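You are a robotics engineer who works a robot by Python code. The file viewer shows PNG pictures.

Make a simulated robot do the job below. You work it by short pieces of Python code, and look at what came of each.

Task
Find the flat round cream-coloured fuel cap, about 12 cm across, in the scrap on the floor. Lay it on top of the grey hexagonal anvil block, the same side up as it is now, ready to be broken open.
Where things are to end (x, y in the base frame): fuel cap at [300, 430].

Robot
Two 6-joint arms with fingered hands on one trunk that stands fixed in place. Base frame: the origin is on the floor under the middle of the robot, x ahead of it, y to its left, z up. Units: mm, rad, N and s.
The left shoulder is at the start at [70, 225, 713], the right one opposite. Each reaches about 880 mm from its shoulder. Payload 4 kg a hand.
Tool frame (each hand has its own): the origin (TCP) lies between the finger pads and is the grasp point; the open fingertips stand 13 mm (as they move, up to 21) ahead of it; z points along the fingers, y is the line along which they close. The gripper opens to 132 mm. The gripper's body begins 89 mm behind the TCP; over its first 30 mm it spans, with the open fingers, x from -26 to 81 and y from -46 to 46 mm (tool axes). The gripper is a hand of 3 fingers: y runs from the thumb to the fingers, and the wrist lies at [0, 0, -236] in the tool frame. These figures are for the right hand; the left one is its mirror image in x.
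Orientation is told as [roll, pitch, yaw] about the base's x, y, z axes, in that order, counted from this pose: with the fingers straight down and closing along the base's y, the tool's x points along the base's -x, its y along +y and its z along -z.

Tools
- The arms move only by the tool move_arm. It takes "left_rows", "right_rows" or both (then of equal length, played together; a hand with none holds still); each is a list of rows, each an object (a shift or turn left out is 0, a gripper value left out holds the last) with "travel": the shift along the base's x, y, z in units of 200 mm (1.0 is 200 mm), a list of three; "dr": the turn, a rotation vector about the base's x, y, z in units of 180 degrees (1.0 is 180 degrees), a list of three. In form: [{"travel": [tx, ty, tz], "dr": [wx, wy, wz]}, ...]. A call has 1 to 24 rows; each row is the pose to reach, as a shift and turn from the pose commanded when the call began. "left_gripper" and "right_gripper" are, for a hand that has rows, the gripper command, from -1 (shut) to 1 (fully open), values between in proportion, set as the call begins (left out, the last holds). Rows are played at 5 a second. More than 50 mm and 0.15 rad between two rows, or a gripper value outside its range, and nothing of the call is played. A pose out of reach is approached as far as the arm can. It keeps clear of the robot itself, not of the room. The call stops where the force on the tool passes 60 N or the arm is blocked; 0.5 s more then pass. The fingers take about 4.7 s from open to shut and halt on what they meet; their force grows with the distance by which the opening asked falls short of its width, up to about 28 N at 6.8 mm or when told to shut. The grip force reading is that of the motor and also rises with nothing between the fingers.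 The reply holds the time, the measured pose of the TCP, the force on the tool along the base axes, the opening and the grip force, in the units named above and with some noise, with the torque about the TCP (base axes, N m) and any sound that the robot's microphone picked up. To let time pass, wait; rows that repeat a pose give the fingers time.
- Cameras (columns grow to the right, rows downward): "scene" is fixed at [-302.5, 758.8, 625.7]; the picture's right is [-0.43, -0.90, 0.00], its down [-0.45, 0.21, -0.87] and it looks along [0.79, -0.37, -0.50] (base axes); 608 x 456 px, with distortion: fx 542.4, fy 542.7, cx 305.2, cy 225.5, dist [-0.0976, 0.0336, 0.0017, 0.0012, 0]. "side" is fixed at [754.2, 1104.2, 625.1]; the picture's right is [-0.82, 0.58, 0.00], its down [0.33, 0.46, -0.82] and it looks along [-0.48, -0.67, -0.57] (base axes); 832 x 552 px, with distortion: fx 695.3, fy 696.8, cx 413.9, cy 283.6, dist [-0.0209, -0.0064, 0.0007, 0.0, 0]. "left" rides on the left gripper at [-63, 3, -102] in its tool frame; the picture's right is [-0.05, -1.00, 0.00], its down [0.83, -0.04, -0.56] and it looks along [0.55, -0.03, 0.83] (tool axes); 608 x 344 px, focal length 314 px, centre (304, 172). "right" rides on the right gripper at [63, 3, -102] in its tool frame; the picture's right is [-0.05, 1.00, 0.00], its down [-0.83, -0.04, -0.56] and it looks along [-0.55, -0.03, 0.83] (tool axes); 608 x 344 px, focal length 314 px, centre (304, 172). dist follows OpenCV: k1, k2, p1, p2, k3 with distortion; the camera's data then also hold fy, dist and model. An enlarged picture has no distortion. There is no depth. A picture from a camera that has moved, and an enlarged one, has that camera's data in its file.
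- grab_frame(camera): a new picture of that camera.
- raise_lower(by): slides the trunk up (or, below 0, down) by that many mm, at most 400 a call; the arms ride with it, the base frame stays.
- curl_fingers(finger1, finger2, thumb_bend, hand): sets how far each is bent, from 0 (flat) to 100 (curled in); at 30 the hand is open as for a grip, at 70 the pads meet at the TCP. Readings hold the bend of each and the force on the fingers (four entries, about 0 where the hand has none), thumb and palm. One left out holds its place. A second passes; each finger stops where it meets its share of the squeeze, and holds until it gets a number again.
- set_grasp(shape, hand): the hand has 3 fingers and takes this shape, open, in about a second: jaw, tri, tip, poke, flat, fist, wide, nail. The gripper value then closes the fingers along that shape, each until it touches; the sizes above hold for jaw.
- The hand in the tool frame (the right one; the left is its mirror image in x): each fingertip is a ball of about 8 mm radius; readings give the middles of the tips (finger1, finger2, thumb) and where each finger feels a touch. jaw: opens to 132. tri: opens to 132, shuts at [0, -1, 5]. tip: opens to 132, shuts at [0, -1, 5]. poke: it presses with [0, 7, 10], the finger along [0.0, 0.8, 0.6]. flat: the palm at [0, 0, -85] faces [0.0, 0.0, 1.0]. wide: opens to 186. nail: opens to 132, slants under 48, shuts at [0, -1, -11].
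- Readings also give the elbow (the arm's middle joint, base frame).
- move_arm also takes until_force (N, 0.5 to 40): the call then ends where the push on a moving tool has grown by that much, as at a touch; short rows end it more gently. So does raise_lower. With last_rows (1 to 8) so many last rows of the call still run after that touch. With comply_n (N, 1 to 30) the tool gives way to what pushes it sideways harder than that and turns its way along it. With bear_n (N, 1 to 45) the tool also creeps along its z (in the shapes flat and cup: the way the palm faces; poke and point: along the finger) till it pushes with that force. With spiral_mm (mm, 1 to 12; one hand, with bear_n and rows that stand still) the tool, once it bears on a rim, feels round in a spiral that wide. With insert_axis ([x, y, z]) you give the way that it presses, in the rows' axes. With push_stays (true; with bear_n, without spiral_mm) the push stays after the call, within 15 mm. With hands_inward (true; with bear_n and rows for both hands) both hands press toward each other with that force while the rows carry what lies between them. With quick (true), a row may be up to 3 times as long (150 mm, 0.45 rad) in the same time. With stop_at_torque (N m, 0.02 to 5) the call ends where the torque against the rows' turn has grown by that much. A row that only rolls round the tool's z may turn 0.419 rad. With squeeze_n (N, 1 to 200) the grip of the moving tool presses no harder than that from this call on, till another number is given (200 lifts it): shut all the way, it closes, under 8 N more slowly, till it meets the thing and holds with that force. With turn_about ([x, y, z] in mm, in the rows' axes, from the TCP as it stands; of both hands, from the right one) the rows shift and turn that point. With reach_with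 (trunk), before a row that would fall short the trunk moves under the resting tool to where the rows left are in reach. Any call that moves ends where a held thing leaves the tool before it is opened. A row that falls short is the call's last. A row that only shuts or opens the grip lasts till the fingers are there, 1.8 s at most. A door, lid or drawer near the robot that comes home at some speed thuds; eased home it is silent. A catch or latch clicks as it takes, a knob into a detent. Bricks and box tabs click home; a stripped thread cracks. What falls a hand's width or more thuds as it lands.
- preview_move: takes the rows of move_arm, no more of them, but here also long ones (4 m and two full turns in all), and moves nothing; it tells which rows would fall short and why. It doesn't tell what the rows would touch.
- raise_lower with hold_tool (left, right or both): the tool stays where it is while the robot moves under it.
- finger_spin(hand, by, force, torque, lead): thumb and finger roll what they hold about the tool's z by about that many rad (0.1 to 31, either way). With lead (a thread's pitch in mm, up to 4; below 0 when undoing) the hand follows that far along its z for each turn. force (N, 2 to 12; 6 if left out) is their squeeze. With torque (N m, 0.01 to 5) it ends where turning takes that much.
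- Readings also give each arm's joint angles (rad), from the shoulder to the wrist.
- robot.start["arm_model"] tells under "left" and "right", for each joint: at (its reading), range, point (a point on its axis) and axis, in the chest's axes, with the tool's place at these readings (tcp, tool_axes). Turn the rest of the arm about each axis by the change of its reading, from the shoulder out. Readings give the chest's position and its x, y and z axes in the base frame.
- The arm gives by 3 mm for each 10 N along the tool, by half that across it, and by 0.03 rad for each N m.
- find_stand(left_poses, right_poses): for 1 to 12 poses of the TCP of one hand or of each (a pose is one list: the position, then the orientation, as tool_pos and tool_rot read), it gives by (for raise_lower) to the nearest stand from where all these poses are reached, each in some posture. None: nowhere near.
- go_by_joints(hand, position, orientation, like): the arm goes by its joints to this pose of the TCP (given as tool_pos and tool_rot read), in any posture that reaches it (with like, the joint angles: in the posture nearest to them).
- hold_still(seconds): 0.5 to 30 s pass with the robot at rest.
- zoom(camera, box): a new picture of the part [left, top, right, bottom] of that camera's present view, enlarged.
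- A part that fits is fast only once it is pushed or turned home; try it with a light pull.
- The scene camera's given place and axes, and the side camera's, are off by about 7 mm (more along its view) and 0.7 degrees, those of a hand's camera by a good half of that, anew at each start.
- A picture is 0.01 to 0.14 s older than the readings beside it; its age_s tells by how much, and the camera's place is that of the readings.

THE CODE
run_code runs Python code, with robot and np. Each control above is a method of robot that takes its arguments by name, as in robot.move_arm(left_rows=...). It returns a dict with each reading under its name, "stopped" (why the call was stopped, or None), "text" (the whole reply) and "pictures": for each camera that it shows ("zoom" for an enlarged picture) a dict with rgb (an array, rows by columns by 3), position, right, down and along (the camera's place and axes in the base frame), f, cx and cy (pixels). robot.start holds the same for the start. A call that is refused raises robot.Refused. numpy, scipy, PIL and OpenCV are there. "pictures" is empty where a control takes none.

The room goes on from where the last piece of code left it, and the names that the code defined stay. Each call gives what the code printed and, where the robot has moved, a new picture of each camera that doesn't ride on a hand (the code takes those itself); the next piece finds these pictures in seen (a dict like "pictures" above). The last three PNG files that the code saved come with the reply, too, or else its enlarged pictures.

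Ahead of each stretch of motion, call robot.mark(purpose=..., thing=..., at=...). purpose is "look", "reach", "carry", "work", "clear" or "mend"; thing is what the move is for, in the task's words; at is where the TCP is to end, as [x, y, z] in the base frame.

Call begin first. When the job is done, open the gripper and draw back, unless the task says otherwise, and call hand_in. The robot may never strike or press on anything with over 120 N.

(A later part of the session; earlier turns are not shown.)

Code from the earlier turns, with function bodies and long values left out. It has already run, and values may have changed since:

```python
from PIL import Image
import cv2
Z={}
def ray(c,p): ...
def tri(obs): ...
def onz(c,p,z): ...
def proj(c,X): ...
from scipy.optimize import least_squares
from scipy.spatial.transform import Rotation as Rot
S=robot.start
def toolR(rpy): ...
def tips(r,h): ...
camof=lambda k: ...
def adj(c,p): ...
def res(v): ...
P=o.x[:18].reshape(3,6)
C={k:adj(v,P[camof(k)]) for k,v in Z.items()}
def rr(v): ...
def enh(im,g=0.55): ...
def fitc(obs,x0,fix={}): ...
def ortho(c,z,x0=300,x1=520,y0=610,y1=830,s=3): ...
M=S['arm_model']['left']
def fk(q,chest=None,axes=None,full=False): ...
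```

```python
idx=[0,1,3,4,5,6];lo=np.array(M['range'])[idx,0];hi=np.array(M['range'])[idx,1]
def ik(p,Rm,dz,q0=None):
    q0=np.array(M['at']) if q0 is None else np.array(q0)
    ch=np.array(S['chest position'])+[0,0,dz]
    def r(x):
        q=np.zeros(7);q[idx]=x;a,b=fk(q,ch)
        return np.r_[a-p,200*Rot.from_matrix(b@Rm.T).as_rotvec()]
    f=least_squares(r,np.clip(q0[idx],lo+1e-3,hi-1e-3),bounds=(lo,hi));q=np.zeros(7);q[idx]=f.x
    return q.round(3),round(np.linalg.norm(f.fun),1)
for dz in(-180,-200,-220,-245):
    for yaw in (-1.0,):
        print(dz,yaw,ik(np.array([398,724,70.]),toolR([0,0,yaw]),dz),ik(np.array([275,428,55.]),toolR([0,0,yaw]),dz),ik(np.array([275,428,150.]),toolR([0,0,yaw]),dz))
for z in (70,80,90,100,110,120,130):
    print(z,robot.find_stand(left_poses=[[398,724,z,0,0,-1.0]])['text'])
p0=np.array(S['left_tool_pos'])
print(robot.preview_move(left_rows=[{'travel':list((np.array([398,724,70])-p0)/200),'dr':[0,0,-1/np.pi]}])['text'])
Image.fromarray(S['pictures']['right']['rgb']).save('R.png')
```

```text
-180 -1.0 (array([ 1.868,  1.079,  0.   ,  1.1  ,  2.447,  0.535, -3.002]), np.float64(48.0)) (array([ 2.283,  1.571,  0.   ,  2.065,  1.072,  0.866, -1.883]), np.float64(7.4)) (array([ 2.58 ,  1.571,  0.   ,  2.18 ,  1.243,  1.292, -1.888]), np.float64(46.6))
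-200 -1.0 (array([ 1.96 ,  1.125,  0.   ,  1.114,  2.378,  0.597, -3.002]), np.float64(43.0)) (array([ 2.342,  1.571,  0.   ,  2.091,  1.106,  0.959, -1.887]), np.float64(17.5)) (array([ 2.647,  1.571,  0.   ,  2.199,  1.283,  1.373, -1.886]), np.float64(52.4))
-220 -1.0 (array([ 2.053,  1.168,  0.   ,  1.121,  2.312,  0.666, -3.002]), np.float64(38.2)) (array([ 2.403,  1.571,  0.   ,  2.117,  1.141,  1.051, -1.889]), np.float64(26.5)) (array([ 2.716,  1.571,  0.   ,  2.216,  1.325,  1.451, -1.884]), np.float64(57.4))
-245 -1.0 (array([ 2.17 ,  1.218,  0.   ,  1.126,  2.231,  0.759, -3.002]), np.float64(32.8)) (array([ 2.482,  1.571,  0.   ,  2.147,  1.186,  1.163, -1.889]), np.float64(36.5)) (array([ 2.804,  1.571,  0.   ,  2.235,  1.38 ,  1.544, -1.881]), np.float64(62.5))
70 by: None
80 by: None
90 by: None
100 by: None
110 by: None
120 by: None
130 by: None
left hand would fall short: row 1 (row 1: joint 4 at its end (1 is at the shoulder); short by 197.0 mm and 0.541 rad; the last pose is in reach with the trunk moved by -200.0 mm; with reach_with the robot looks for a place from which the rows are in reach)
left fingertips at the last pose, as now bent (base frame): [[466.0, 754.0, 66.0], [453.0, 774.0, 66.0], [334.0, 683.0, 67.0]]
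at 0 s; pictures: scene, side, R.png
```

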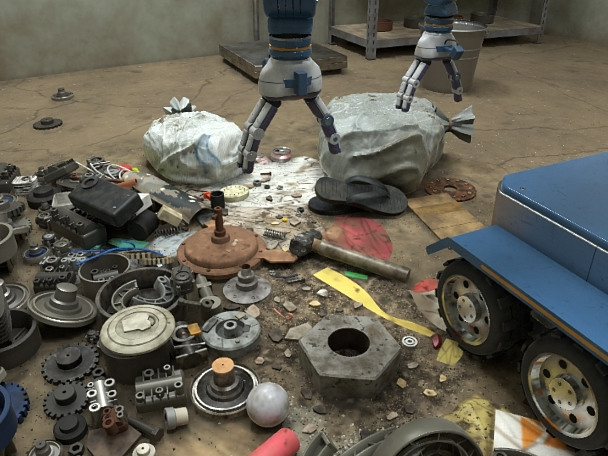

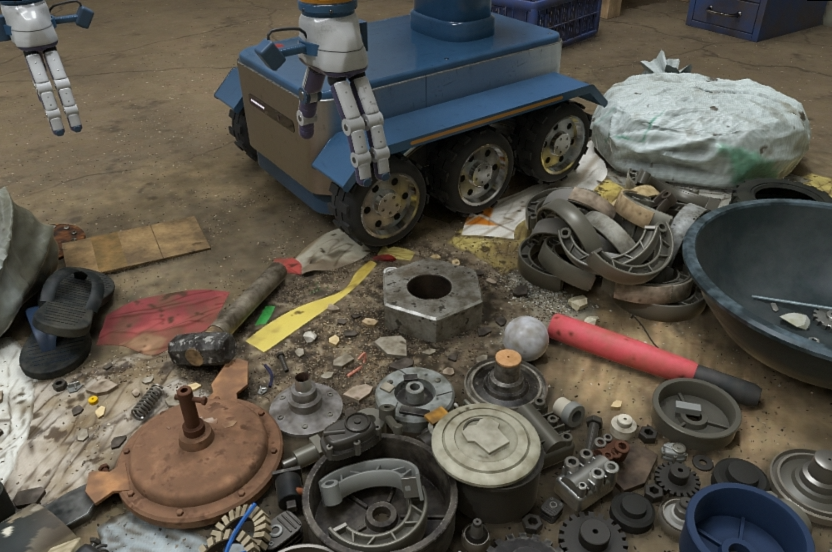

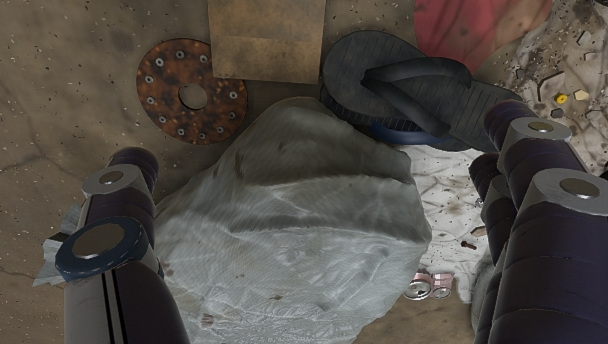

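```python
for dz in(-180,-200,-220,-240):
    print(dz,ik(np.array([398,724,70.]),toolR([0,0,2.1]),dz),ik(np.array([398,724,140.]),toolR([0,0,2.1]),dz))
for dz in(0,-40,-80,-120):
    print(dz,ik(np.array([275,428,55.]),toolR([0,0,2.1]),dz),ik(np.array([275,428,110.]),toolR([0,0,2.1]),dz))
q=None
for s in np.linspace(0,1,9):
    q,e=ik(p0+(np.array([398,724,360])-p0)*s,toolR([0,0,2.1*s]),0,q);print(q,e)
Rr=S['pictures']['right'];SC=adj(S['pictures']['scene'],P[0]);SI=adj(S['pictures']['side'],P[1])
print('slipper toe post',tri([(Rr,(365,76)),(SI,(84,272))]))
print('slipper toe',tri([(Rr,(324,55)),(SC,(407,200)),(SI,(85,268))]))
for z in(0,50,100,150):print(z,'sack near edge',onz(Rr,(300,97),z).round(),onz(Rr,(410,155),z).round(),'slipper',onz(Rr,(370,30),z).round(),onz(Rr,(470,70),z).round())
```

```text
-180 (array([ 1.725,  1.032,  0.   ,  0.908,  2.862,  0.669, -0.29 ]), np.float64(27.0)) (array([ 1.824,  1.064,  0.   ,  0.781,  2.862,  0.928, -0.352]), np.float64(1.5))
-200 (array([ 1.759,  1.047,  0.   ,  0.877,  2.862,  0.741, -0.313]), np.float64(19.0)) (array([ 1.917,  1.09 ,  0.   ,  0.807,  2.767,  0.963, -0.314]), np.float64(0.0))
-220 (array([ 1.788,  1.057,  0.   ,  0.842,  2.862,  0.815, -0.332]), np.float64(11.6)) (array([ 2.028,  1.12 ,  0.   ,  0.848,  2.647,  0.994, -0.261]), np.float64(0.0))
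-240 (array([ 1.813,  1.063,  0.   ,  0.802,  2.862,  0.89 , -0.346]), np.float64(4.7)) (array([ 2.135,  1.149,  0.   ,  0.88 ,  2.537,  1.033, -0.213]), np.float64(0.0))
0 (array([ 1.278,  0.572,  0.   ,  1.496,  2.399, -0.233,  0.706]), np.float64(0.0)) (array([ 1.49 ,  0.722,  0.   ,  1.707,  2.862, -0.203,  0.083]), np.float64(0.6))
-40 (array([ 1.431,  0.675,  0.   ,  1.654,  2.713, -0.211,  0.279]), np.float64(0.0)) (array([1.666, 0.871, 0.   , 1.842, 0.338, 0.222, 2.472]), np.float64(0.0))
-80 (array([ 1.571,  0.825,  0.   ,  1.756,  2.862, -0.172, -0.021]), np.float64(12.1)) (array([1.885, 1.095, 0.   , 1.962, 0.871, 0.368, 1.76 ]), np.float64(0.0))
-120 (array([1.795, 0.997, 0.   , 1.919, 0.706, 0.292, 2.   ]), np.float64(0.0)) (array([2.269, 1.571, 0.   , 2.058, 1.065, 0.843, 1.217]), np.float64(4.8))
[ 2.286  1.011  0.     1.828  1.826  0.612 -1.186] 0.0
[ 2.345  1.122  0.     1.76   1.824  0.709 -1.044] 0.0
[ 2.4    1.211  0.     1.681  1.83   0.795 -0.9  ] 0.0
[ 2.438  1.271  0.     1.59   1.855  0.861 -0.759] 0.0
[ 2.443  1.292  0.     1.486  1.916  0.899 -0.625] 0.0
[ 2.407  1.276  0.     1.366  2.026  0.911 -0.507] 0.0
[ 2.327  1.235  0.     1.227  2.186  0.916 -0.408] 0.0
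[ 2.205  1.181  0.     1.06   2.393  0.936 -0.329] 0.0
[ 2.028  1.12   0.     0.848  2.647  0.994 -0.261] 0.0
slipper toe post (array([665.1,  81.2,  44.5]), [3.7, 3.7])
slipper toe (array([652.4,  38.4,  24.4]), [2.8, 1.1, 2.0])
0 sack near edge [705.   8.   0.] [798. 157.   0.] slipper [631.  91.   0.] [682. 213.   0.]
50 sack near edge [686.  10.  50.] [767. 139.  50.] slipper [623.  82.  50.] [667. 188.  50.]
100 sack near edge [668.  12. 100.] [737. 122. 100.] slipper [614.  73. 100.] [652. 163. 100.]
150 sack near edge [650.  14. 150.] [706. 104. 150.] slipper [605.  64. 150.] [636. 138. 150.]
at 0 s; pictures: none, as the robot has not moved
```

```python
Z['sc_d']=robot.zoom(camera='scene',box=[85,255,195,337])['pictures']['zoom']
Z['si_d']=robot.zoom(camera='side',box=[290,425,480,551])['pictures']['zoom']
for k in ['sc_d','si_d']:
    C[k]=adj(Z[k],P[camof(k)])
    Image.fromarray(enh(Z[k]['rgb'],.7)).save(k+'.png')
print('post1',tri([(C['sc_cap'],(417,333)),(C['si_cap'],(596,56)),(C['l_cap'],(318,297))]))
print('post2',tri([(C['sc_cap'],(342,356)),(C['l_cap'],(250,277))]))
print('shoe end',tri([(C['sc_cap'],(281,50)),(C['si_cap'],(165,421))]))
qf=[1.8,1.05,0,.8,-.2,-.9,-.4]
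for dz in(-180,-200,-220):
    print(dz,ik(np.array([398,724,68.]),toolR([0,0,-1.1]),dz,qf))
print(ik(np.array([398,724,360.]),toolR([0,0,-1.1]),0,qf))
print(robot.preview_move(right_rows=[{'travel':[0,-30/200,110/200]}])['text'])
```

```text
post1 (array([313.1, 699.9,  50.6]), [0.2, 16.3, 16.3])
post2 (array([330.5, 725.9,  34.3]), [0.0, 0.0])
shoe end (array([492.4, 725. ,  54.7]), [10.1, 10.1])
-180 (array([ 1.292,  0.925,  0.   ,  0.412,  0.263, -1.005, -0.579]), np.float64(0.0))
-200 (array([ 1.464,  0.964,  0.   ,  0.556,  0.107, -0.957, -0.552]), np.float64(0.0))
-220 (array([ 1.603,  1.001,  0.   ,  0.651, -0.034, -0.938, -0.51 ]), np.float64(0.0))
(array([ 2.03 ,  1.121,  0.   ,  0.849, -0.497, -0.993, -0.318]), np.float64(0.0))
right hand would fall short: row 1 (row 1: the arm would meet the robot's body; short by 50.0 mm and 0.0 rad; the last pose is in reach with the trunk moved by 100.0 mm; with reach_with the robot looks for a place from which the rows are in reach)
right fingertips at the last pose, as now bent (base frame): [[615.0, 64.0, 385.0], [639.0, 64.0, 385.0], [627.0, -85.0, 386.0]]
at 0 s; pictures: scene, side, sc_d.png, si_d.png
```

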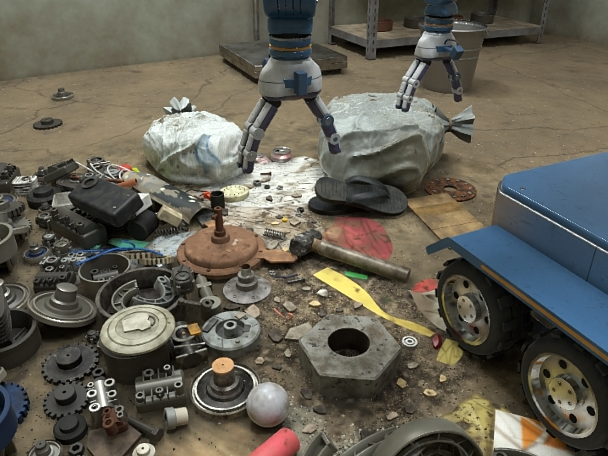

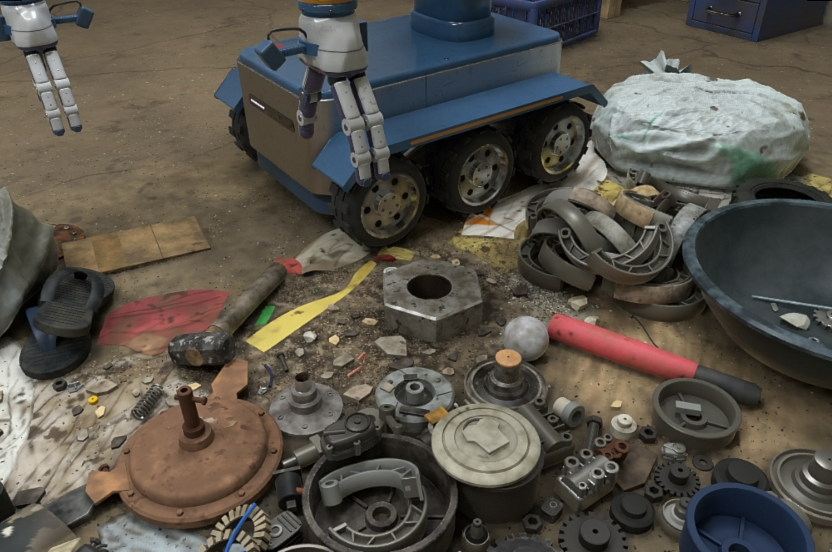

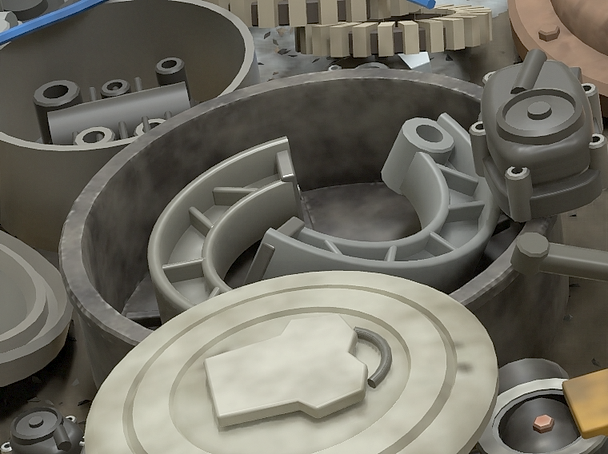

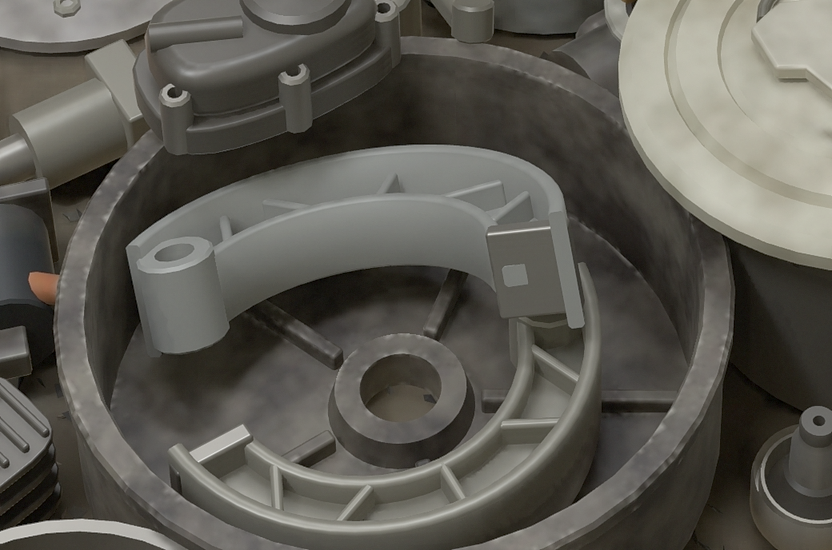

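```python
print('upper shoe end top',tri([(C['sc_d'],(269,232)),(C['si_d'],(557,214))]))
print('upper shoe plate inner',tri([(C['sc_d'],(298,218)),(C['si_d'],(488,227))]))
print('upper shoe boss',tri([(C['sc_d'],(428,133)),(C['si_d'],(176,253))]))
print('lower shoe end',tri([(C['sc_d'],(285,139)),(C['si_d'],(176,448))]))
for p in [(557,214),(545,180),(500,157),(430,147)]: print(onz(C['si_d'],p,60).round())
for d in ([0,-60,110],[0,-90,100],[0,-30,60],[0,-50,70],[0,-70,80],[-30,-100,90],[0,-120,90]):
    print(d,robot.preview_move(right_rows=[{'travel':list(np.array(d)/200)}])['text'])
```

```text
upper shoe end top (array([482.6, 716.9,  67.9]), [0.5, 0.5])
upper shoe plate inner (array([495.1, 706.5,  61.6]), [0.7, 0.7])
upper shoe boss (array([552.1, 655.3,  42.3]), [0.4, 0.4])
lower shoe end (array([577.7, 700.1,  36.9]), [0.6, 0.6])
[479. 711.  60.]
[475. 701.  60.]
[480. 689.  60.]
[492. 676.  60.]
[0, -60, 110] right hand would fall short: row 1 (row 1: the arm would meet the robot's body; short by 69.0 mm and 0.0 rad; another posture of the arm reaches the last pose; with reach_with the robot looks for a place from which the rows are in reach)
right fingertips at the last pose, as now bent (base frame): [[615.0, 34.0, 385.0], [639.0, 34.0, 385.0], [627.0, -115.0, 386.0]]
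[0, -90, 100] every row is in reach
right fingertips at the last pose, as now bent (base frame): [[615.0, 4.0, 375.0], [639.0, 4.0, 375.0], [627.0, -145.0, 376.0]]
[0, -30, 60] right hand would fall short: row 1 (row 1: the arm would meet the robot's body; short by 10.0 mm and 0.0 rad; the last pose is in reach with the trunk moved by 50.0 mm; with reach_with the robot looks for a place from which the rows are in reach)
right fingertips at the last pose, as now bent (base frame): [[615.0, 64.0, 335.0], [639.0, 64.0, 335.0], [627.0, -85.0, 336.0]]
[0, -50, 70] every row is in reach
right fingertips at the last pose, as now bent (base frame): [[615.0, 44.0, 345.0], [639.0, 44.0, 345.0], [627.0, -105.0, 346.0]]
[0, -70, 80] every row is in reach
right fingertips at the last pose, as now bent (base frame): [[615.0, 24.0, 355.0], [639.0, 24.0, 355.0], [627.0, -125.0, 356.0]]
[-30, -100, 90] every row is in reach
right fingertips at the last pose, as now bent (base frame): [[585.0, -6.0, 365.0], [609.0, -6.0, 365.0], [597.0, -155.0, 366.0]]
[0, -120, 90] every row is in reach
right fingertips at the last pose, as now bent (base frame): [[615.0, -26.0, 365.0], [639.0, -26.0, 365.0], [627.0, -175.0, 366.0]]
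at 0 s; pictures: scene, side
```

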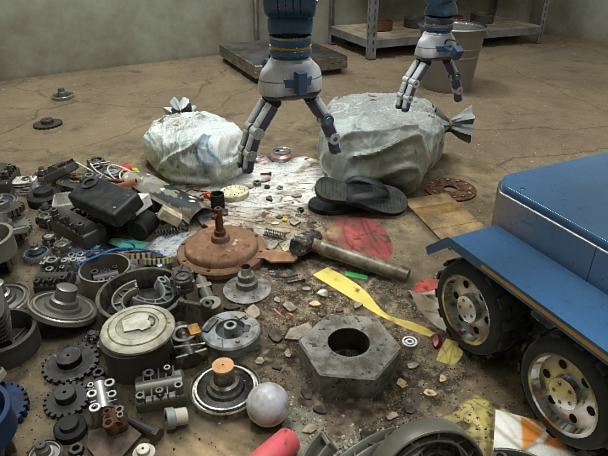

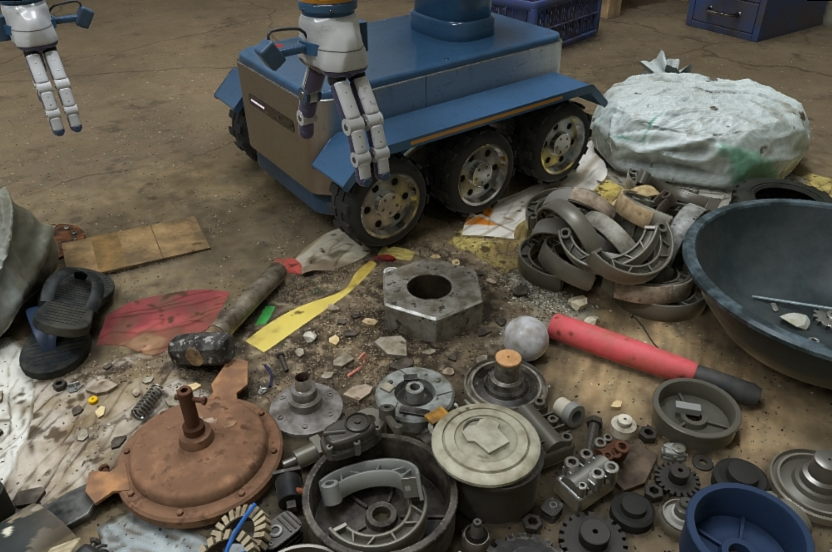

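```python
def ease(n): 
    t=np.arange(1,n+1)/n;return t*t*(3-2*t)
def rows(d,n,dr=(0,0,0),smooth=True):
    ss=ease(n) if smooth else np.arange(1,n+1)/n
    return [{'travel':[float(a) for a in np.array(d)*s/200],'dr':[float(a) for a in np.array(dr)*s/np.pi]} for s in ss]
def show(r,h='left'):
    print('stopped',r['stopped'],{k[len(h)+1:]:v for k,v in r.items() if k.startswith(h)},r.get('trunk travel left (down, up)'))
rr_=rows([-30,-100,90],5)
pv=robot.preview_move(right_rows=rr_)['text'];print(pv)
assert 'every row' in pv
robot.mark(purpose='clear',thing='scrap on the floor',at=[598,-79,368])
r=robot.move_arm(right_rows=rr_);show(r,'right')
assert r['stopped'] is None and r['right_tool_pos'][2]>355
robot.mark(purpose='reach',thing='fuel cap',at=[398,724,68])
r=robot.go_by_joints(hand='left',position=[398,723.5,345],orientation=[0,0,-1.1],like=[1.95,1.1,0,0.82,-0.41,-0.97,-0.36]);show(r)
assert r['stopped'] is None and abs(r['left_tool_pos'][2]-345)<10
r=robot.raise_lower(by=-210);print(r['text'])
L2=robot.grab_frame(camera='left')['pictures']['left']
Image.fromarray(L2['rgb']).resize((1216,688),Image.LANCZOS).save('L2.png')
```

```text
every row is in reach
right fingertips at the last pose, as now bent (base frame): [[585.0, -6.0, 365.0], [609.0, -6.0, 365.0], [597.0, -155.0, 366.0]]
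stopped None {'tool_pos': [614.1, -15.4, 311.6], 'tool_rot': [0.0, -0.005, -0.001], 'ft_force': [-0.2, -0.2, -0.4], 'ft_torque': [0.0, -0.02, 0.01], 'grip_width': 131.8, 'grasp_force': 0.0, 'shape': 'jaw', 'bend': [30.0, 30.0, 30.0], 'finger forces': [0.0, 0.0, 0.0, 0.0, 0.0, 0.0], 'fingertips': [[12.8, 73.3, 4.9], [-11.1, 75.2, 4.4], [0.0, -75.6, 4.3]], 'joint angles': [1.815, -0.412, 0.0, 0.981, 0.122, -0.796, -1.251], 'elbow': [365.3, -96.2, 757.2], 'hand out of reach, approached as far as the arm can': "row 3 (row 3: the arm would meet the robot's body; short by 41.0 mm and 0.0 rad)", "joints allow a turn about the tool's z of": [4.189, -1.745]} [-246.0, 594.0]
Traceback (most recent call last):
  File "code13", line 14, in <module>
    assert r['stopped'] is None and r['right_tool_pos'][2]>355
           ^^^^^^^^^^^^^^^^^^^^^^^^^^^^^^^^^^^^^^^^^^^^^^^^^^^
AssertionError
at 2 s; pictures: scene, side
```

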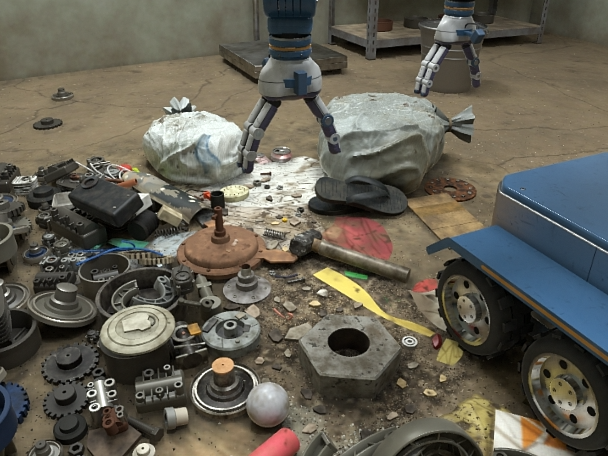

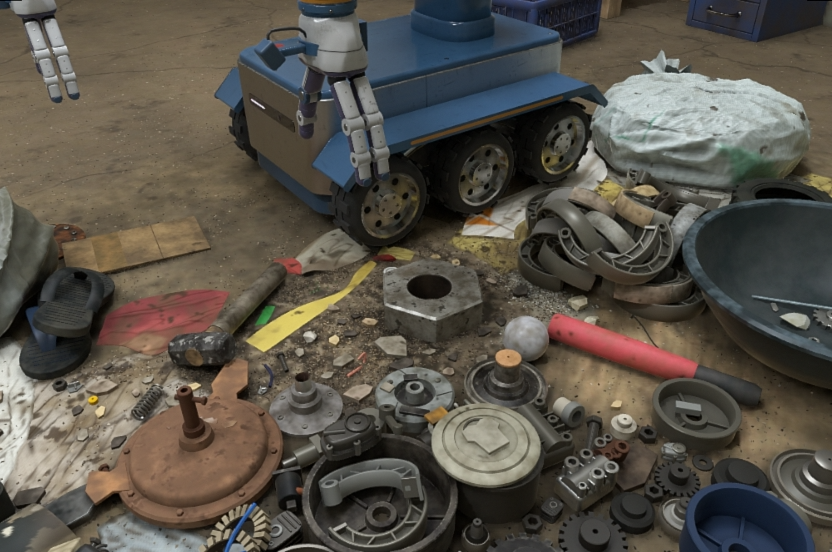

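```python
R2=robot.grab_frame(camera='right')['pictures']['right']
print('sack tip',tri([(Rr,(300,97)),(SI,(55,235))]))
im=cv2.resize(R2['rgb'],None,fx=2,fy=2,interpolation=cv2.INTER_CUBIC)
T=tips(r,'right')-[0,0,218]
print(T)
for t in T:
    for z,col in((t[2],(255,0,0)),(0,(0,255,0))):
        u=proj(R2,[t[0],t[1],z])[0]*2;cv2.circle(im,(int(u[0]),int(u[1])),8,col,2)
Image.fromarray(im).save('R2.png')
print(r['text'])
```

```text
sack tip (array([676.9,  10.4,  80.5]), [1.7, 1.7])
[[601.39796627  57.91273869  88.63606152]
 [625.29705559  59.78884054  89.25555477]
 [614.04589991 -90.9999837   89.30005375]]
time: 1.6
left_tool_pos: [406.3, 454.1, 310.3]
left_tool_rot: [0.002, -0.007, 0.001]
left_ft_force: [-0.3, -0.1, 0.3]
left_ft_torque: [-0.01, 0.01, -0.02]
left_grip_width: 131.9
left_grasp_force: 0.0
left_shape: jaw
left_bend: [30.0, 30.0, 30.0]
left_finger forces: [0.0, 0.1, 0.0, 0.0, 0.0, 0.0]
left_fingertips: [[-11.5, 73.8, 5.1], [12.6, 73.8, 4.4], [-0.3, -75.0, 3.8]]
left_joint angles: [2.361, 1.101, 0.0, 1.876, 1.7, 0.674, -1.124]
left_elbow: [191.7, 508.7, 794.2]
right_tool_pos: [614.1, -15.4, 311.6]
right_tool_rot: [0.0, -0.005, -0.001]
right_ft_force: [-0.2, -0.2, -0.4]
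right_ft_torque: [0.0, -0.02, 0.01]
right_grip_width: 131.8
right_grasp_force: 0.0
right_shape: jaw
right_bend: [30.0, 30.0, 30.0]
right_finger forces: [0.0, 0.0, 0.0, 0.0, 0.0, 0.0]
right_fingertips: [[12.8, 73.3, 4.9], [-11.1, 75.2, 4.4], [0.0, -75.6, 4.3]]
right_joint angles: [1.815, -0.412, 0.0, 0.981, 0.122, -0.796, -1.251]
right_elbow: [365.3, -96.2, 757.2]
right hand out of reach, approached as far as the arm can: row 3 (row 3: the arm would meet the robot's body; short by 41.0 mm and 0.0 rad)
right joints allow a turn about the tool's z of: [4.189, -1.745]
trunk travel left (down, up): [-246.0, 594.0]
chest position: [13.5, 0.4, 712.2]
chest axes: [[0.9998, -0.0001, -0.019], [0.0001, 1.0, -0.0001], [0.019, 0.0001, 0.9998]]
at 2 s; pictures: R2.png
```

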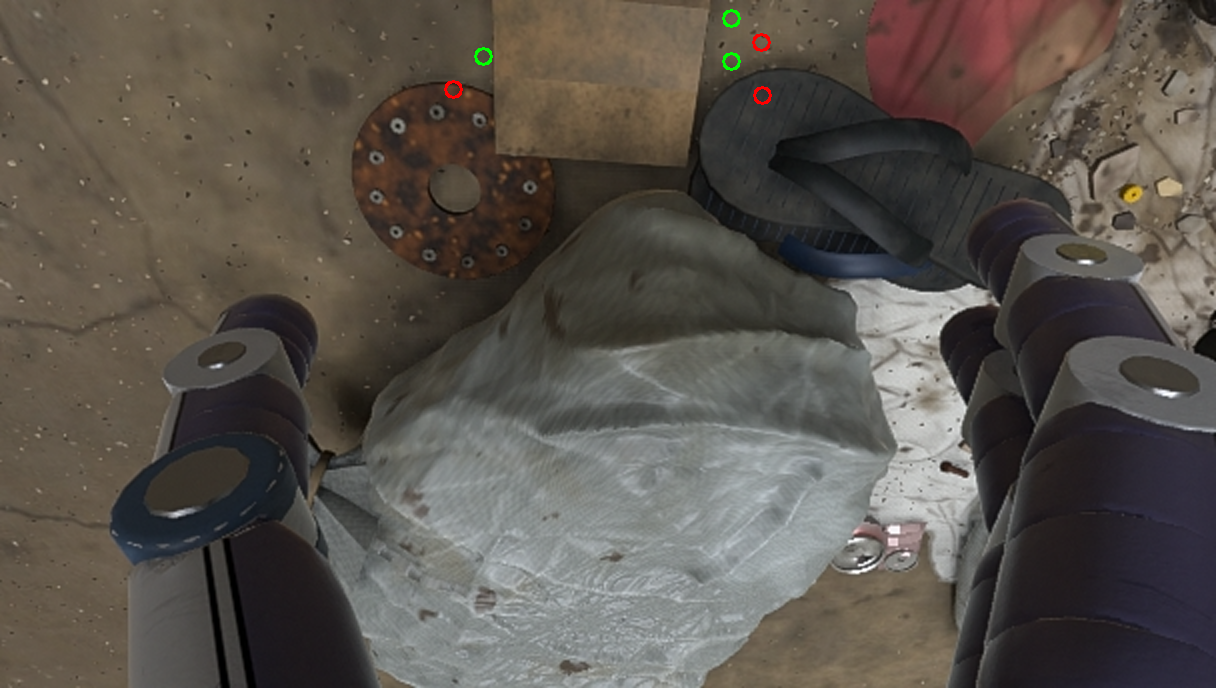

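```python
robot.mark(purpose='reach',thing='fuel cap',at=[398,724,68])
r=robot.go_by_joints(hand='left',position=[398,723.5,345],orientation=[0,0,-1.1],like=[1.95,1.1,0,0.82,-0.41,-0.97,-0.36]);show(r)
assert r['stopped'] is None and abs(r['left_tool_pos'][2]-345)<10
r=robot.raise_lower(by=-210);print(r['text'])
r2=r
L2=robot.grab_frame(camera='left')['pictures']['left']
Image.fromarray(L2['rgb']).resize((1216,688),Image.LANCZOS).save('L2.png')
```

```text
stopped None {'tool_pos': [397.6, 724.2, 344.2], 'tool_rot': [-0.008, -0.002, -1.103], 'ft_force': [0.0, -0.3, -0.7], 'ft_torque': [-0.03, 0.02, -0.03], 'grip_width': 131.9, 'grasp_force': 0.1, 'shape': 'jaw', 'bend': [30.0, 30.0, 30.0], 'finger forces': [0.0, 0.0, 0.1, 0.0, 0.0, 0.1], 'fingertips': [[-11.5, 73.8, 5.1], [12.6, 73.8, 4.4], [-0.3, -75.0, 3.8]], 'joint angles': [2.035, 1.141, 0.0, 0.873, -0.501, -0.963, -0.33], 'elbow': [204.7, 517.8, 744.7]} [-246.0, 594.0]
time: 8.2
left_tool_pos: [398.6, 723.1, 136.3]
left_tool_rot: [-0.008, -0.002, -1.101]
left_ft_force: [0.6, 0.0, -0.2]
left_ft_torque: [0.01, 0.01, 0.03]
left_grip_width: 131.9
left_grasp_force: 0.0
left_shape: jaw
left_bend: [30.0, 30.0, 30.0]
left_finger forces: [0.0, 0.1, 0.0, 0.0, 0.0, 0.0]
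left_fingertips: [[-11.5, 73.8, 5.1], [12.6, 73.8, 4.4], [-0.3, -75.0, 3.8]]
left_joint angles: [2.019, 1.129, 0.0, 0.857, -0.476, -0.97, -0.337]
left_elbow: [206.7, 517.2, 533.6]
right_tool_pos: [614.5, -16.1, 101.9]
right_tool_rot: [0.0, -0.003, -0.001]
right_ft_force: [-0.7, -0.1, -0.4]
right_ft_torque: [0.0, 0.01, 0.01]
right_grip_width: 131.8
right_grasp_force: 0.1
right_shape: jaw
right_bend: [30.0, 30.0, 30.0]
right_finger forces: [0.0, 0.1, 0.0, 0.0, 0.0, 0.1]
right_fingertips: [[12.8, 73.3, 4.9], [-11.1, 75.2, 4.4], [0.0, -75.6, 4.3]]
right_joint angles: [1.803, -0.405, 0.0, 0.955, 0.113, -0.812, -1.25]
right_elbow: [362.5, -96.7, 540.6]
trunk travel left (down, up): [-36.0, 804.0]
chest position: [9.3, -0.4, 502.2]
chest axes: [[0.9998, -0.0001, -0.019], [0.0001, 1.0, -0.0001], [0.019, 0.0001, 0.9998]]
at 8 s; pictures: scene, side, L2.png
```

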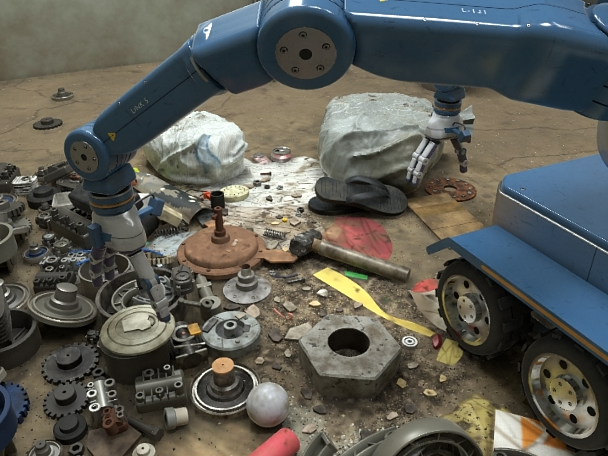

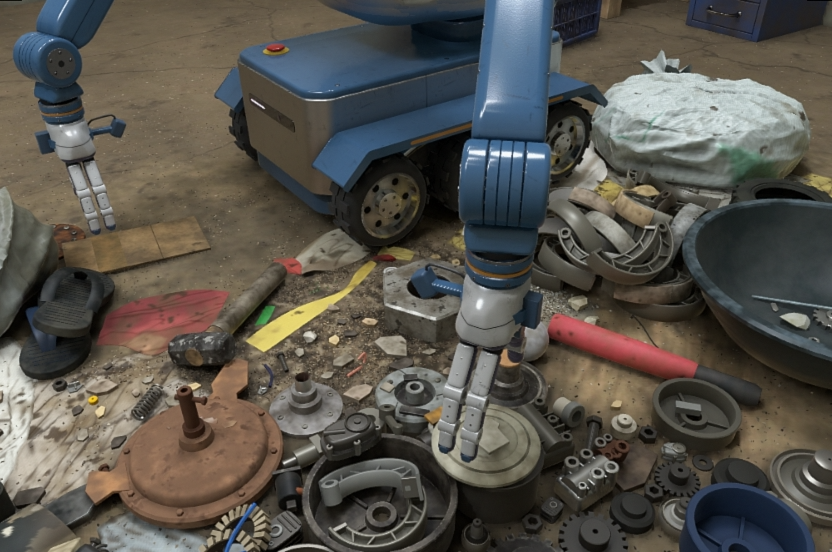

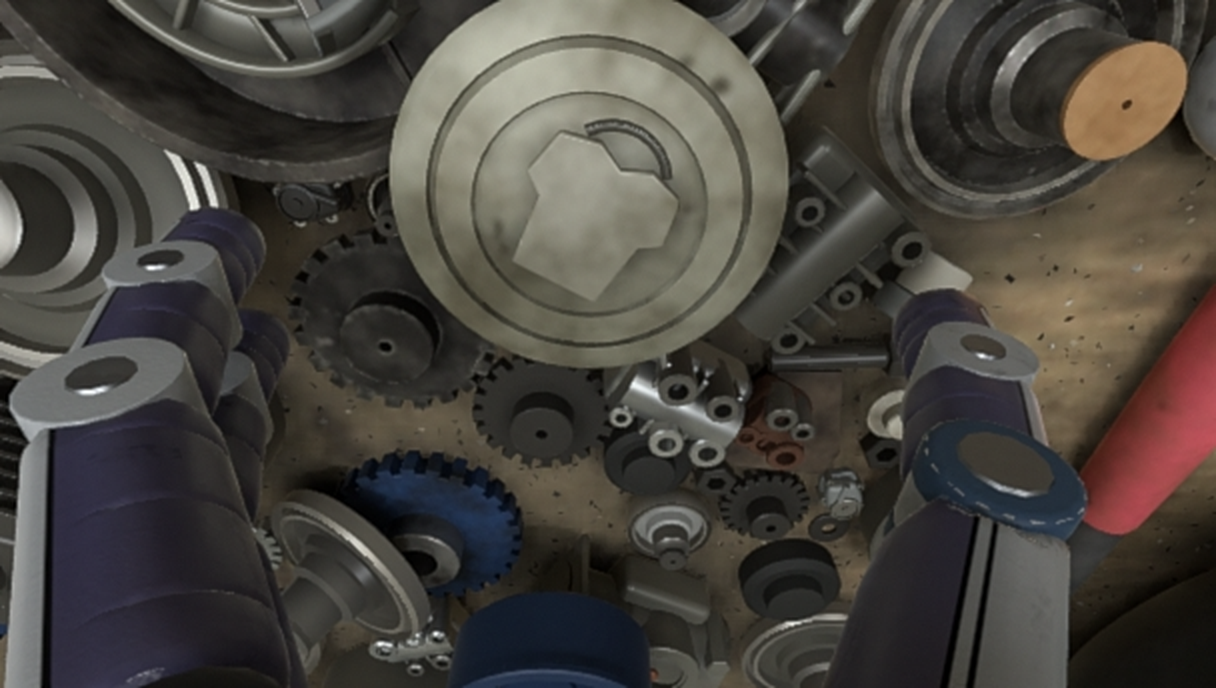

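```python
RS=toolR(S['left_tool_rot']);PL=np.r_[RS.T@P[2,:3],RS.T@P[2,3:]]
def adjL(c,r):
    Rm=toolR(r['left_tool_rot']);return adj(c,np.r_[Rm@PL[:3],Rm@PL[3:]])
C['L2']=adjL(L2,r2)
rimL=[(390,170),(400,105),(440,42),(490,5),(680,5),(740,52),(778,120),(787,185),(768,262),(720,325),(660,358),(595,367),(520,353),(450,307),(405,243)]
print(fitc([('L2',2,rimL)],[398,724,68.6,58.4],{2:68.6}))
print(fitc([('L2',2,rimL)],[398,724,68.6,58.4],{3:58.4}))
print(onz(C['L2'],(514/2,260/2),79.4),onz(C['L2'],(595/2,301/2),79.4))
Z['sc_t']=robot.zoom(camera='scene',box=[70,260,200,365])['pictures']['zoom']
Z['si_t']=robot.zoom(camera='side',box=[390,340,590,495])['pictures']['zoom']
for k in ['sc_t','si_t']:
    C[k]=adj(Z[k],P[camof(k)]);im=enh(Z[k]['rgb'],.7).copy()
    for t in tips(r2,'left'):
        u=proj(C[k],t)[0];rad=8*C[k]['f']/((t-C[k]['position'])@C[k]['along'])
        cv2.circle(im,(int(round(u[0])),int(round(u[1]))),int(rad),(255,0,0),1)
    Image.fromarray(im).save(k+'.png')
print(robot.preview_move(left_rows=rows([0,0,-68],6))['text'])
```

```text
(array([398.4, 724.1,  68.6,  57.8]), array([ 0.1,  0.7,  0.5,  0.2, -0.2, -0.3, -0.5, -0.4, -0. ,  1. ,  0.9,
       -0.2, -0.6, -0.9, -0.2]))
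(array([398.1, 724.8,  66.7,  58.4]), array([ 0.1,  0.7,  0.5,  0.2, -0.3, -0.3, -0.5, -0.4, -0. ,  1. ,  0.9,
       -0.2, -0.6, -0.9, -0.2]))
[411.96338793 745.28241162  79.4       ] [384.86931345 745.64690937  79.4       ]
every row is in reach
left fingertips at the last pose, as now bent (base frame): [[469.0, 746.0, 62.0], [459.0, 768.0, 62.0], [331.0, 689.0, 63.0]]
at 8 s; pictures: scene, side, sc_t.png, si_t.png
```

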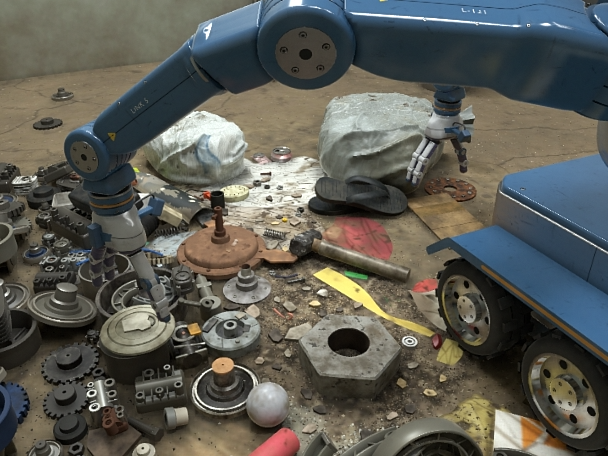

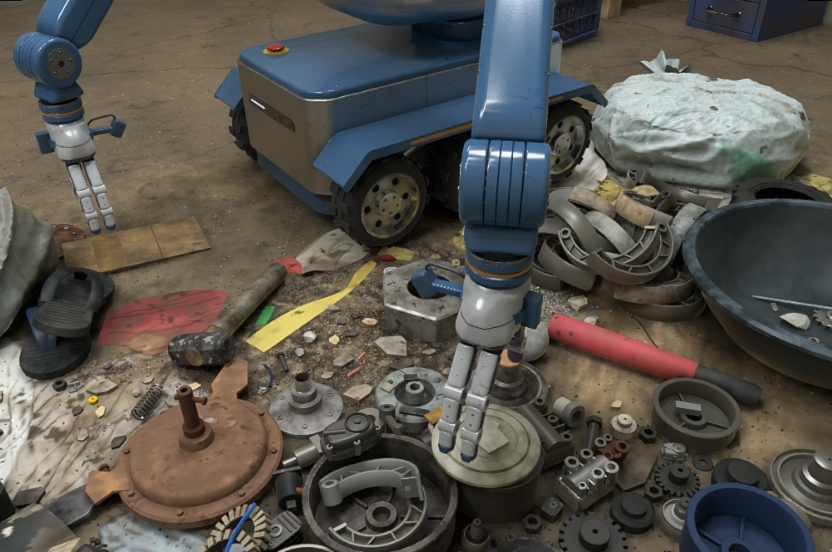

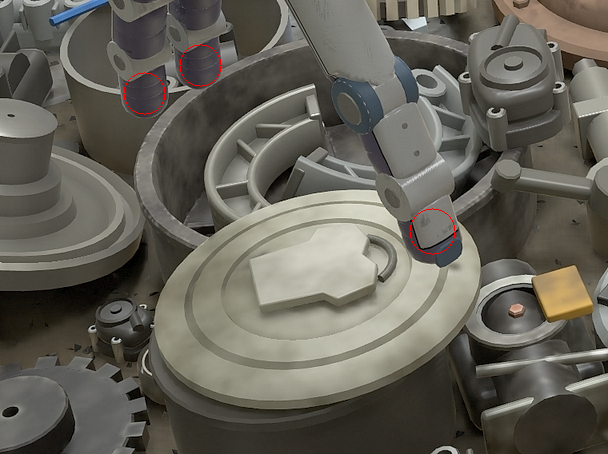

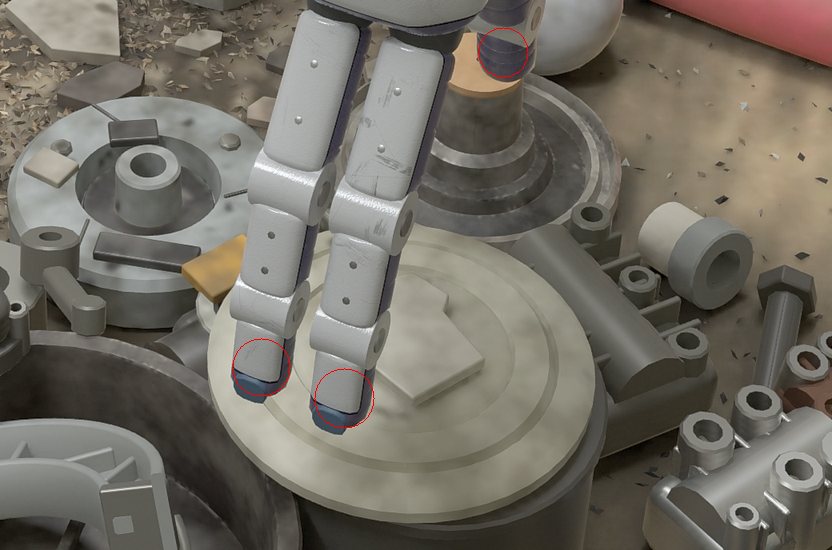

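```python
robot.mark(purpose='reach',thing='fuel cap',at=[398,724,70])
r=robot.move_arm(left_rows=rows([0,0.3,-65.5],7));show(r)
assert r['stopped'] is None and abs(r['left_tool_pos'][2]-70)<3 and max(r['left_finger forces'])<1 and np.linalg.norm(r['left_ft_force'])<3
r=robot.move_arm(left_rows=[{}]*2,left_gripper=-1,squeeze_n=15);print(r['text'])
r3=r
L3=robot.grab_frame(camera='left')['pictures']['left']
Image.fromarray(L3['rgb']).resize((1216,688),Image.LANCZOS).save('L3.png')
Z['sc_g']=robot.zoom(camera='scene',box=[80,280,210,385])['pictures']['zoom']
Z['si_g']=robot.zoom(camera='side',box=[390,380,590,530])['pictures']['zoom']
for k in ['sc_g','si_g']:
    C[k]=adj(Z[k],P[camof(k)]);Image.fromarray(enh(Z[k]['rgb'],.7)).save(k+'.png')
```

```text
stopped None {'tool_pos': [397.7, 724.0, 70.7], 'tool_rot': [-0.008, -0.002, -1.101], 'ft_force': [-0.7, 0.1, 0.3], 'ft_torque': [-0.02, -0.03, -0.04], 'grip_width': 131.9, 'grasp_force': 0.1, 'shape': 'jaw', 'bend': [30.0, 30.0, 30.0], 'finger forces': [0.0, 0.0, 0.0, 0.1, 0.1, 0.0], 'fingertips': [[-11.5, 73.8, 5.1], [12.6, 73.8, 4.4], [-0.3, -75.0, 3.8]], 'joint angles': [1.611, 1.009, 0.0, 0.663, -0.024, -0.927, -0.525], 'elbow': [244.5, 497.2, 477.9], "joints allow a turn about the tool's z of": [2.443, -3.491]} [-36.0, 804.0]
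time: 11.4
left_tool_pos: [398.0, 723.9, 70.8]
left_tool_rot: [-0.01, -0.002, -1.101]
left_ft_force: [-1.8, 0.0, 0.9]
left_mean force: [-0.16, 0.15, 0.29]
left_ft_torque: [-0.02, 0.04, -0.06]
left_grip_width: 110.4
left_grasp_force: 14.9
left_shape: jaw
left_bend: [38.0, 38.0, 36.0]
left_finger forces: [5.8, 6.1, 0.1, 0.0, 13.0, 0.1]
left_fingertips: [[-12.0, 61.6, 6.4], [12.4, 61.1, 5.8], [-0.1, -63.8, 5.0]]
left_touch: [[-10.3, 55.9, 6.0], [10.2, 56.2, 5.6], [1.5, -57.1, 0.9]]
left_joint angles: [1.606, 1.005, 0.0, 0.658, -0.019, -0.93, -0.527]
left_elbow: [242.8, 497.7, 478.6]
right_tool_pos: [613.6, -15.5, 102.2]
right_tool_rot: [0.0, -0.003, -0.001]
right_ft_force: [1.0, 0.3, -0.5]
right_mean force: [0.12, 0.19, 0.15]
right_ft_torque: [0.01, 0.01, 0.01]
right_grip_width: 131.8
right_grasp_force: 0.0
right_shape: jaw
right_bend: [30.0, 30.0, 30.0]
right_finger forces: [0.1, 0.0, 0.0, 0.0, 0.0, 0.1]
right_fingertips: [[12.8, 73.3, 4.9], [-11.1, 75.2, 4.4], [0.0, -75.6, 4.3]]
right_joint angles: [1.801, -0.405, 0.0, 0.953, 0.112, -0.812, -1.25]
right_elbow: [364.7, -99.9, 543.1]
left joints allow a turn about the tool's z of: [2.443, -3.491]
trunk travel left (down, up): [-36.0, 804.0]
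chest position: [9.3, -0.4, 502.3]
chest axes: [[0.9998, -0.0001, -0.019], [0.0001, 1.0, 0.0001], [0.019, -0.0001, 0.9998]]
at 11 s; pictures: scene, side, L3.png, sc_g.png, si_g.png
```

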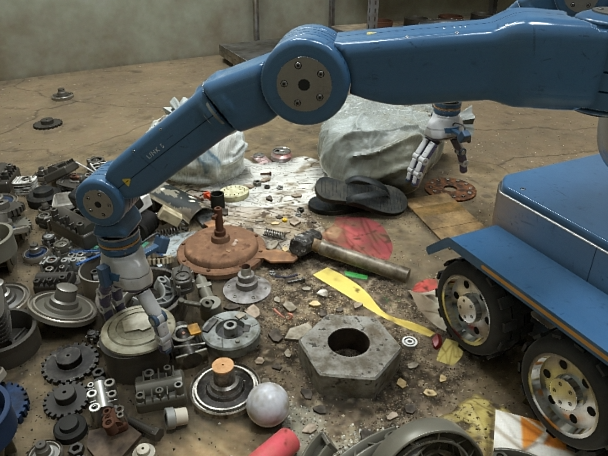

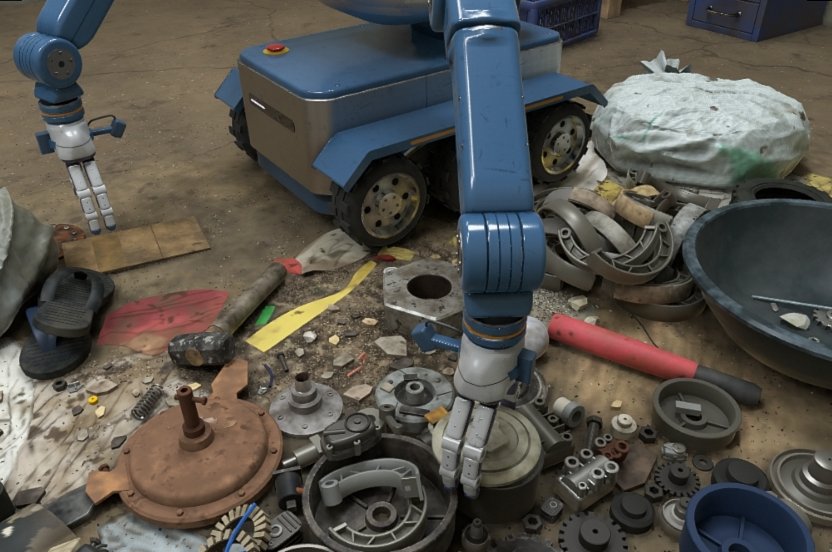

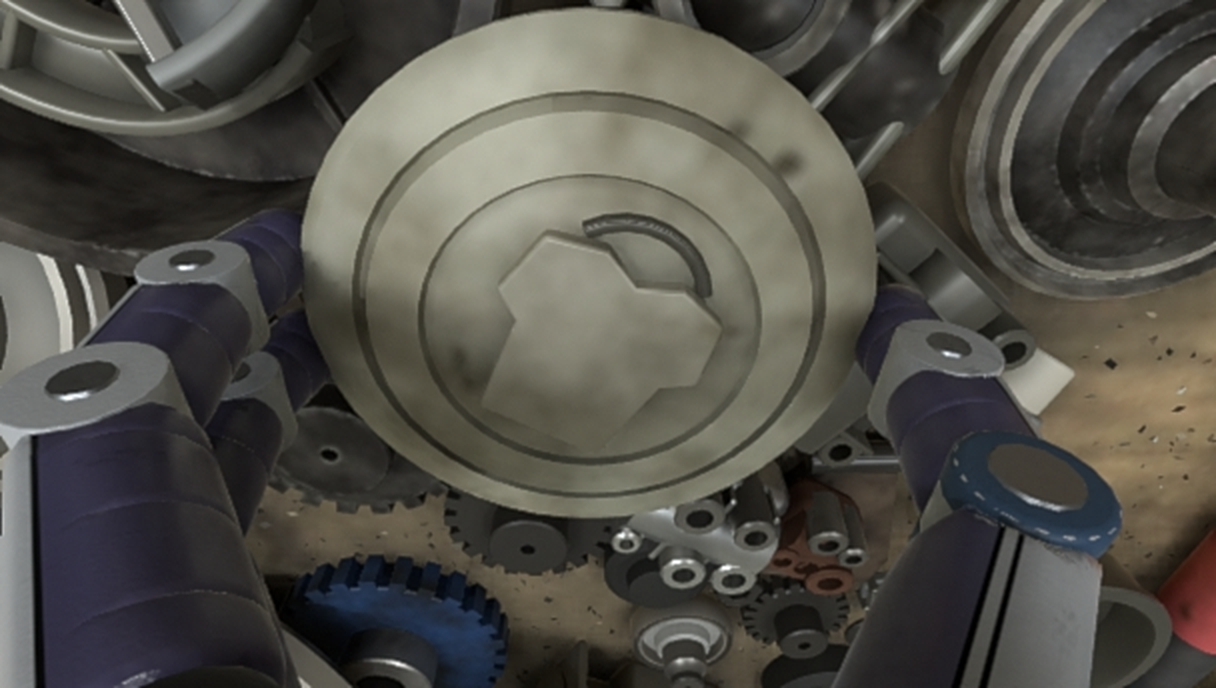

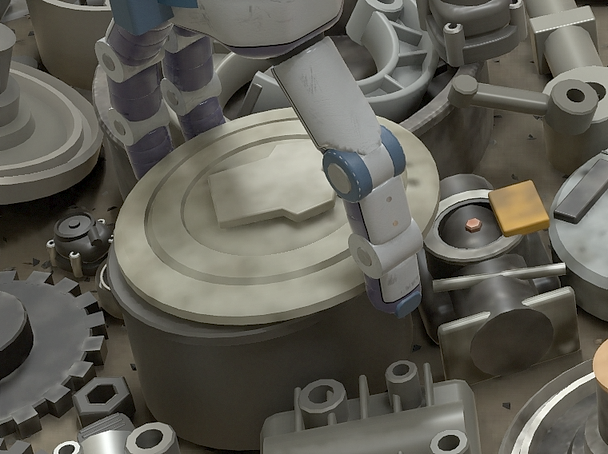

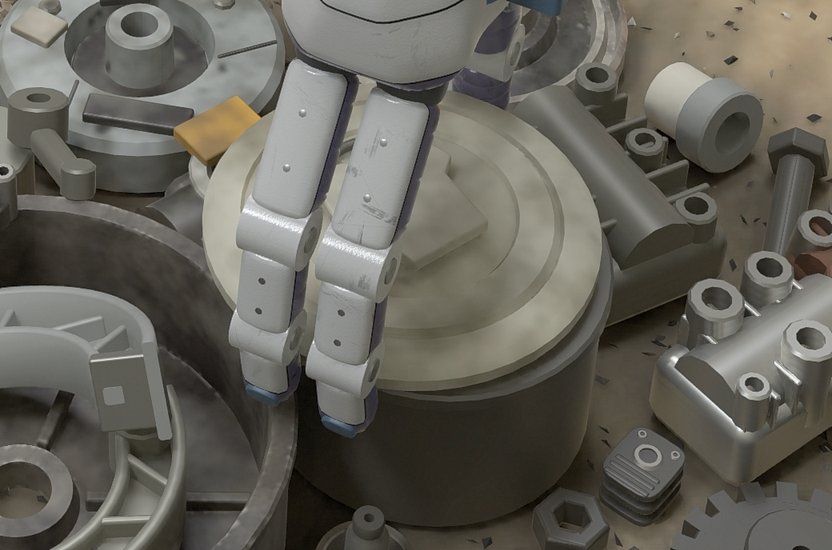

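```python
robot.mark(purpose='carry',thing='fuel cap',at=[276,428,56])
r=robot.move_arm(left_rows=rows([0,0,30],5));show(r)
r4=r
L4=robot.grab_frame(camera='left')['pictures']['left']
Image.fromarray(L4['rgb']).resize((1216,688),Image.LANCZOS).save('L4.png')
Z['sc_g']=robot.zoom(camera='scene',box=[70,270,210,385])['pictures']['zoom']
Z['si_g']=robot.zoom(camera='side',box=[390,370,590,530])['pictures']['zoom']
for k in ['sc_g','si_g']:
    C[k]=adj(Z[k],P[camof(k)]);Image.fromarray(enh(Z[k]['rgb'],.7)).save(k+'.png')
```

```text
stopped None {'tool_pos': [398.3, 723.5, 98.5], 'tool_rot': [-0.005, -0.001, -1.105], 'ft_force': [-0.2, 0.3, -3.3], 'ft_torque': [-0.03, 0.0, 0.02], 'grip_width': 109.1, 'grasp_force': 15.1, 'shape': 'jaw', 'bend': [37.0, 38.0, 37.0], 'finger forces': [7.0, 7.5, 0.1, 0.1, 14.6, 0.1], 'fingertips': [[-12.0, 61.6, 6.4], [12.9, 61.8, 5.3], [-0.1, -63.8, 5.0]], 'touch': [[-10.2, 56.1, 6.2], [11.6, 57.1, 6.4], [1.3, -56.8, 1.0]], 'joint angles': [1.796, 1.063, 0.0, 0.763, -0.227, -0.929, -0.449], 'elbow': [230.2, 505.3, 510.5], "joints allow a turn about the tool's z of": [2.443, -3.316]} [-36.0, 804.0]
at 13 s; pictures: scene, side, L4.png, sc_g.png, si_g.png
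```

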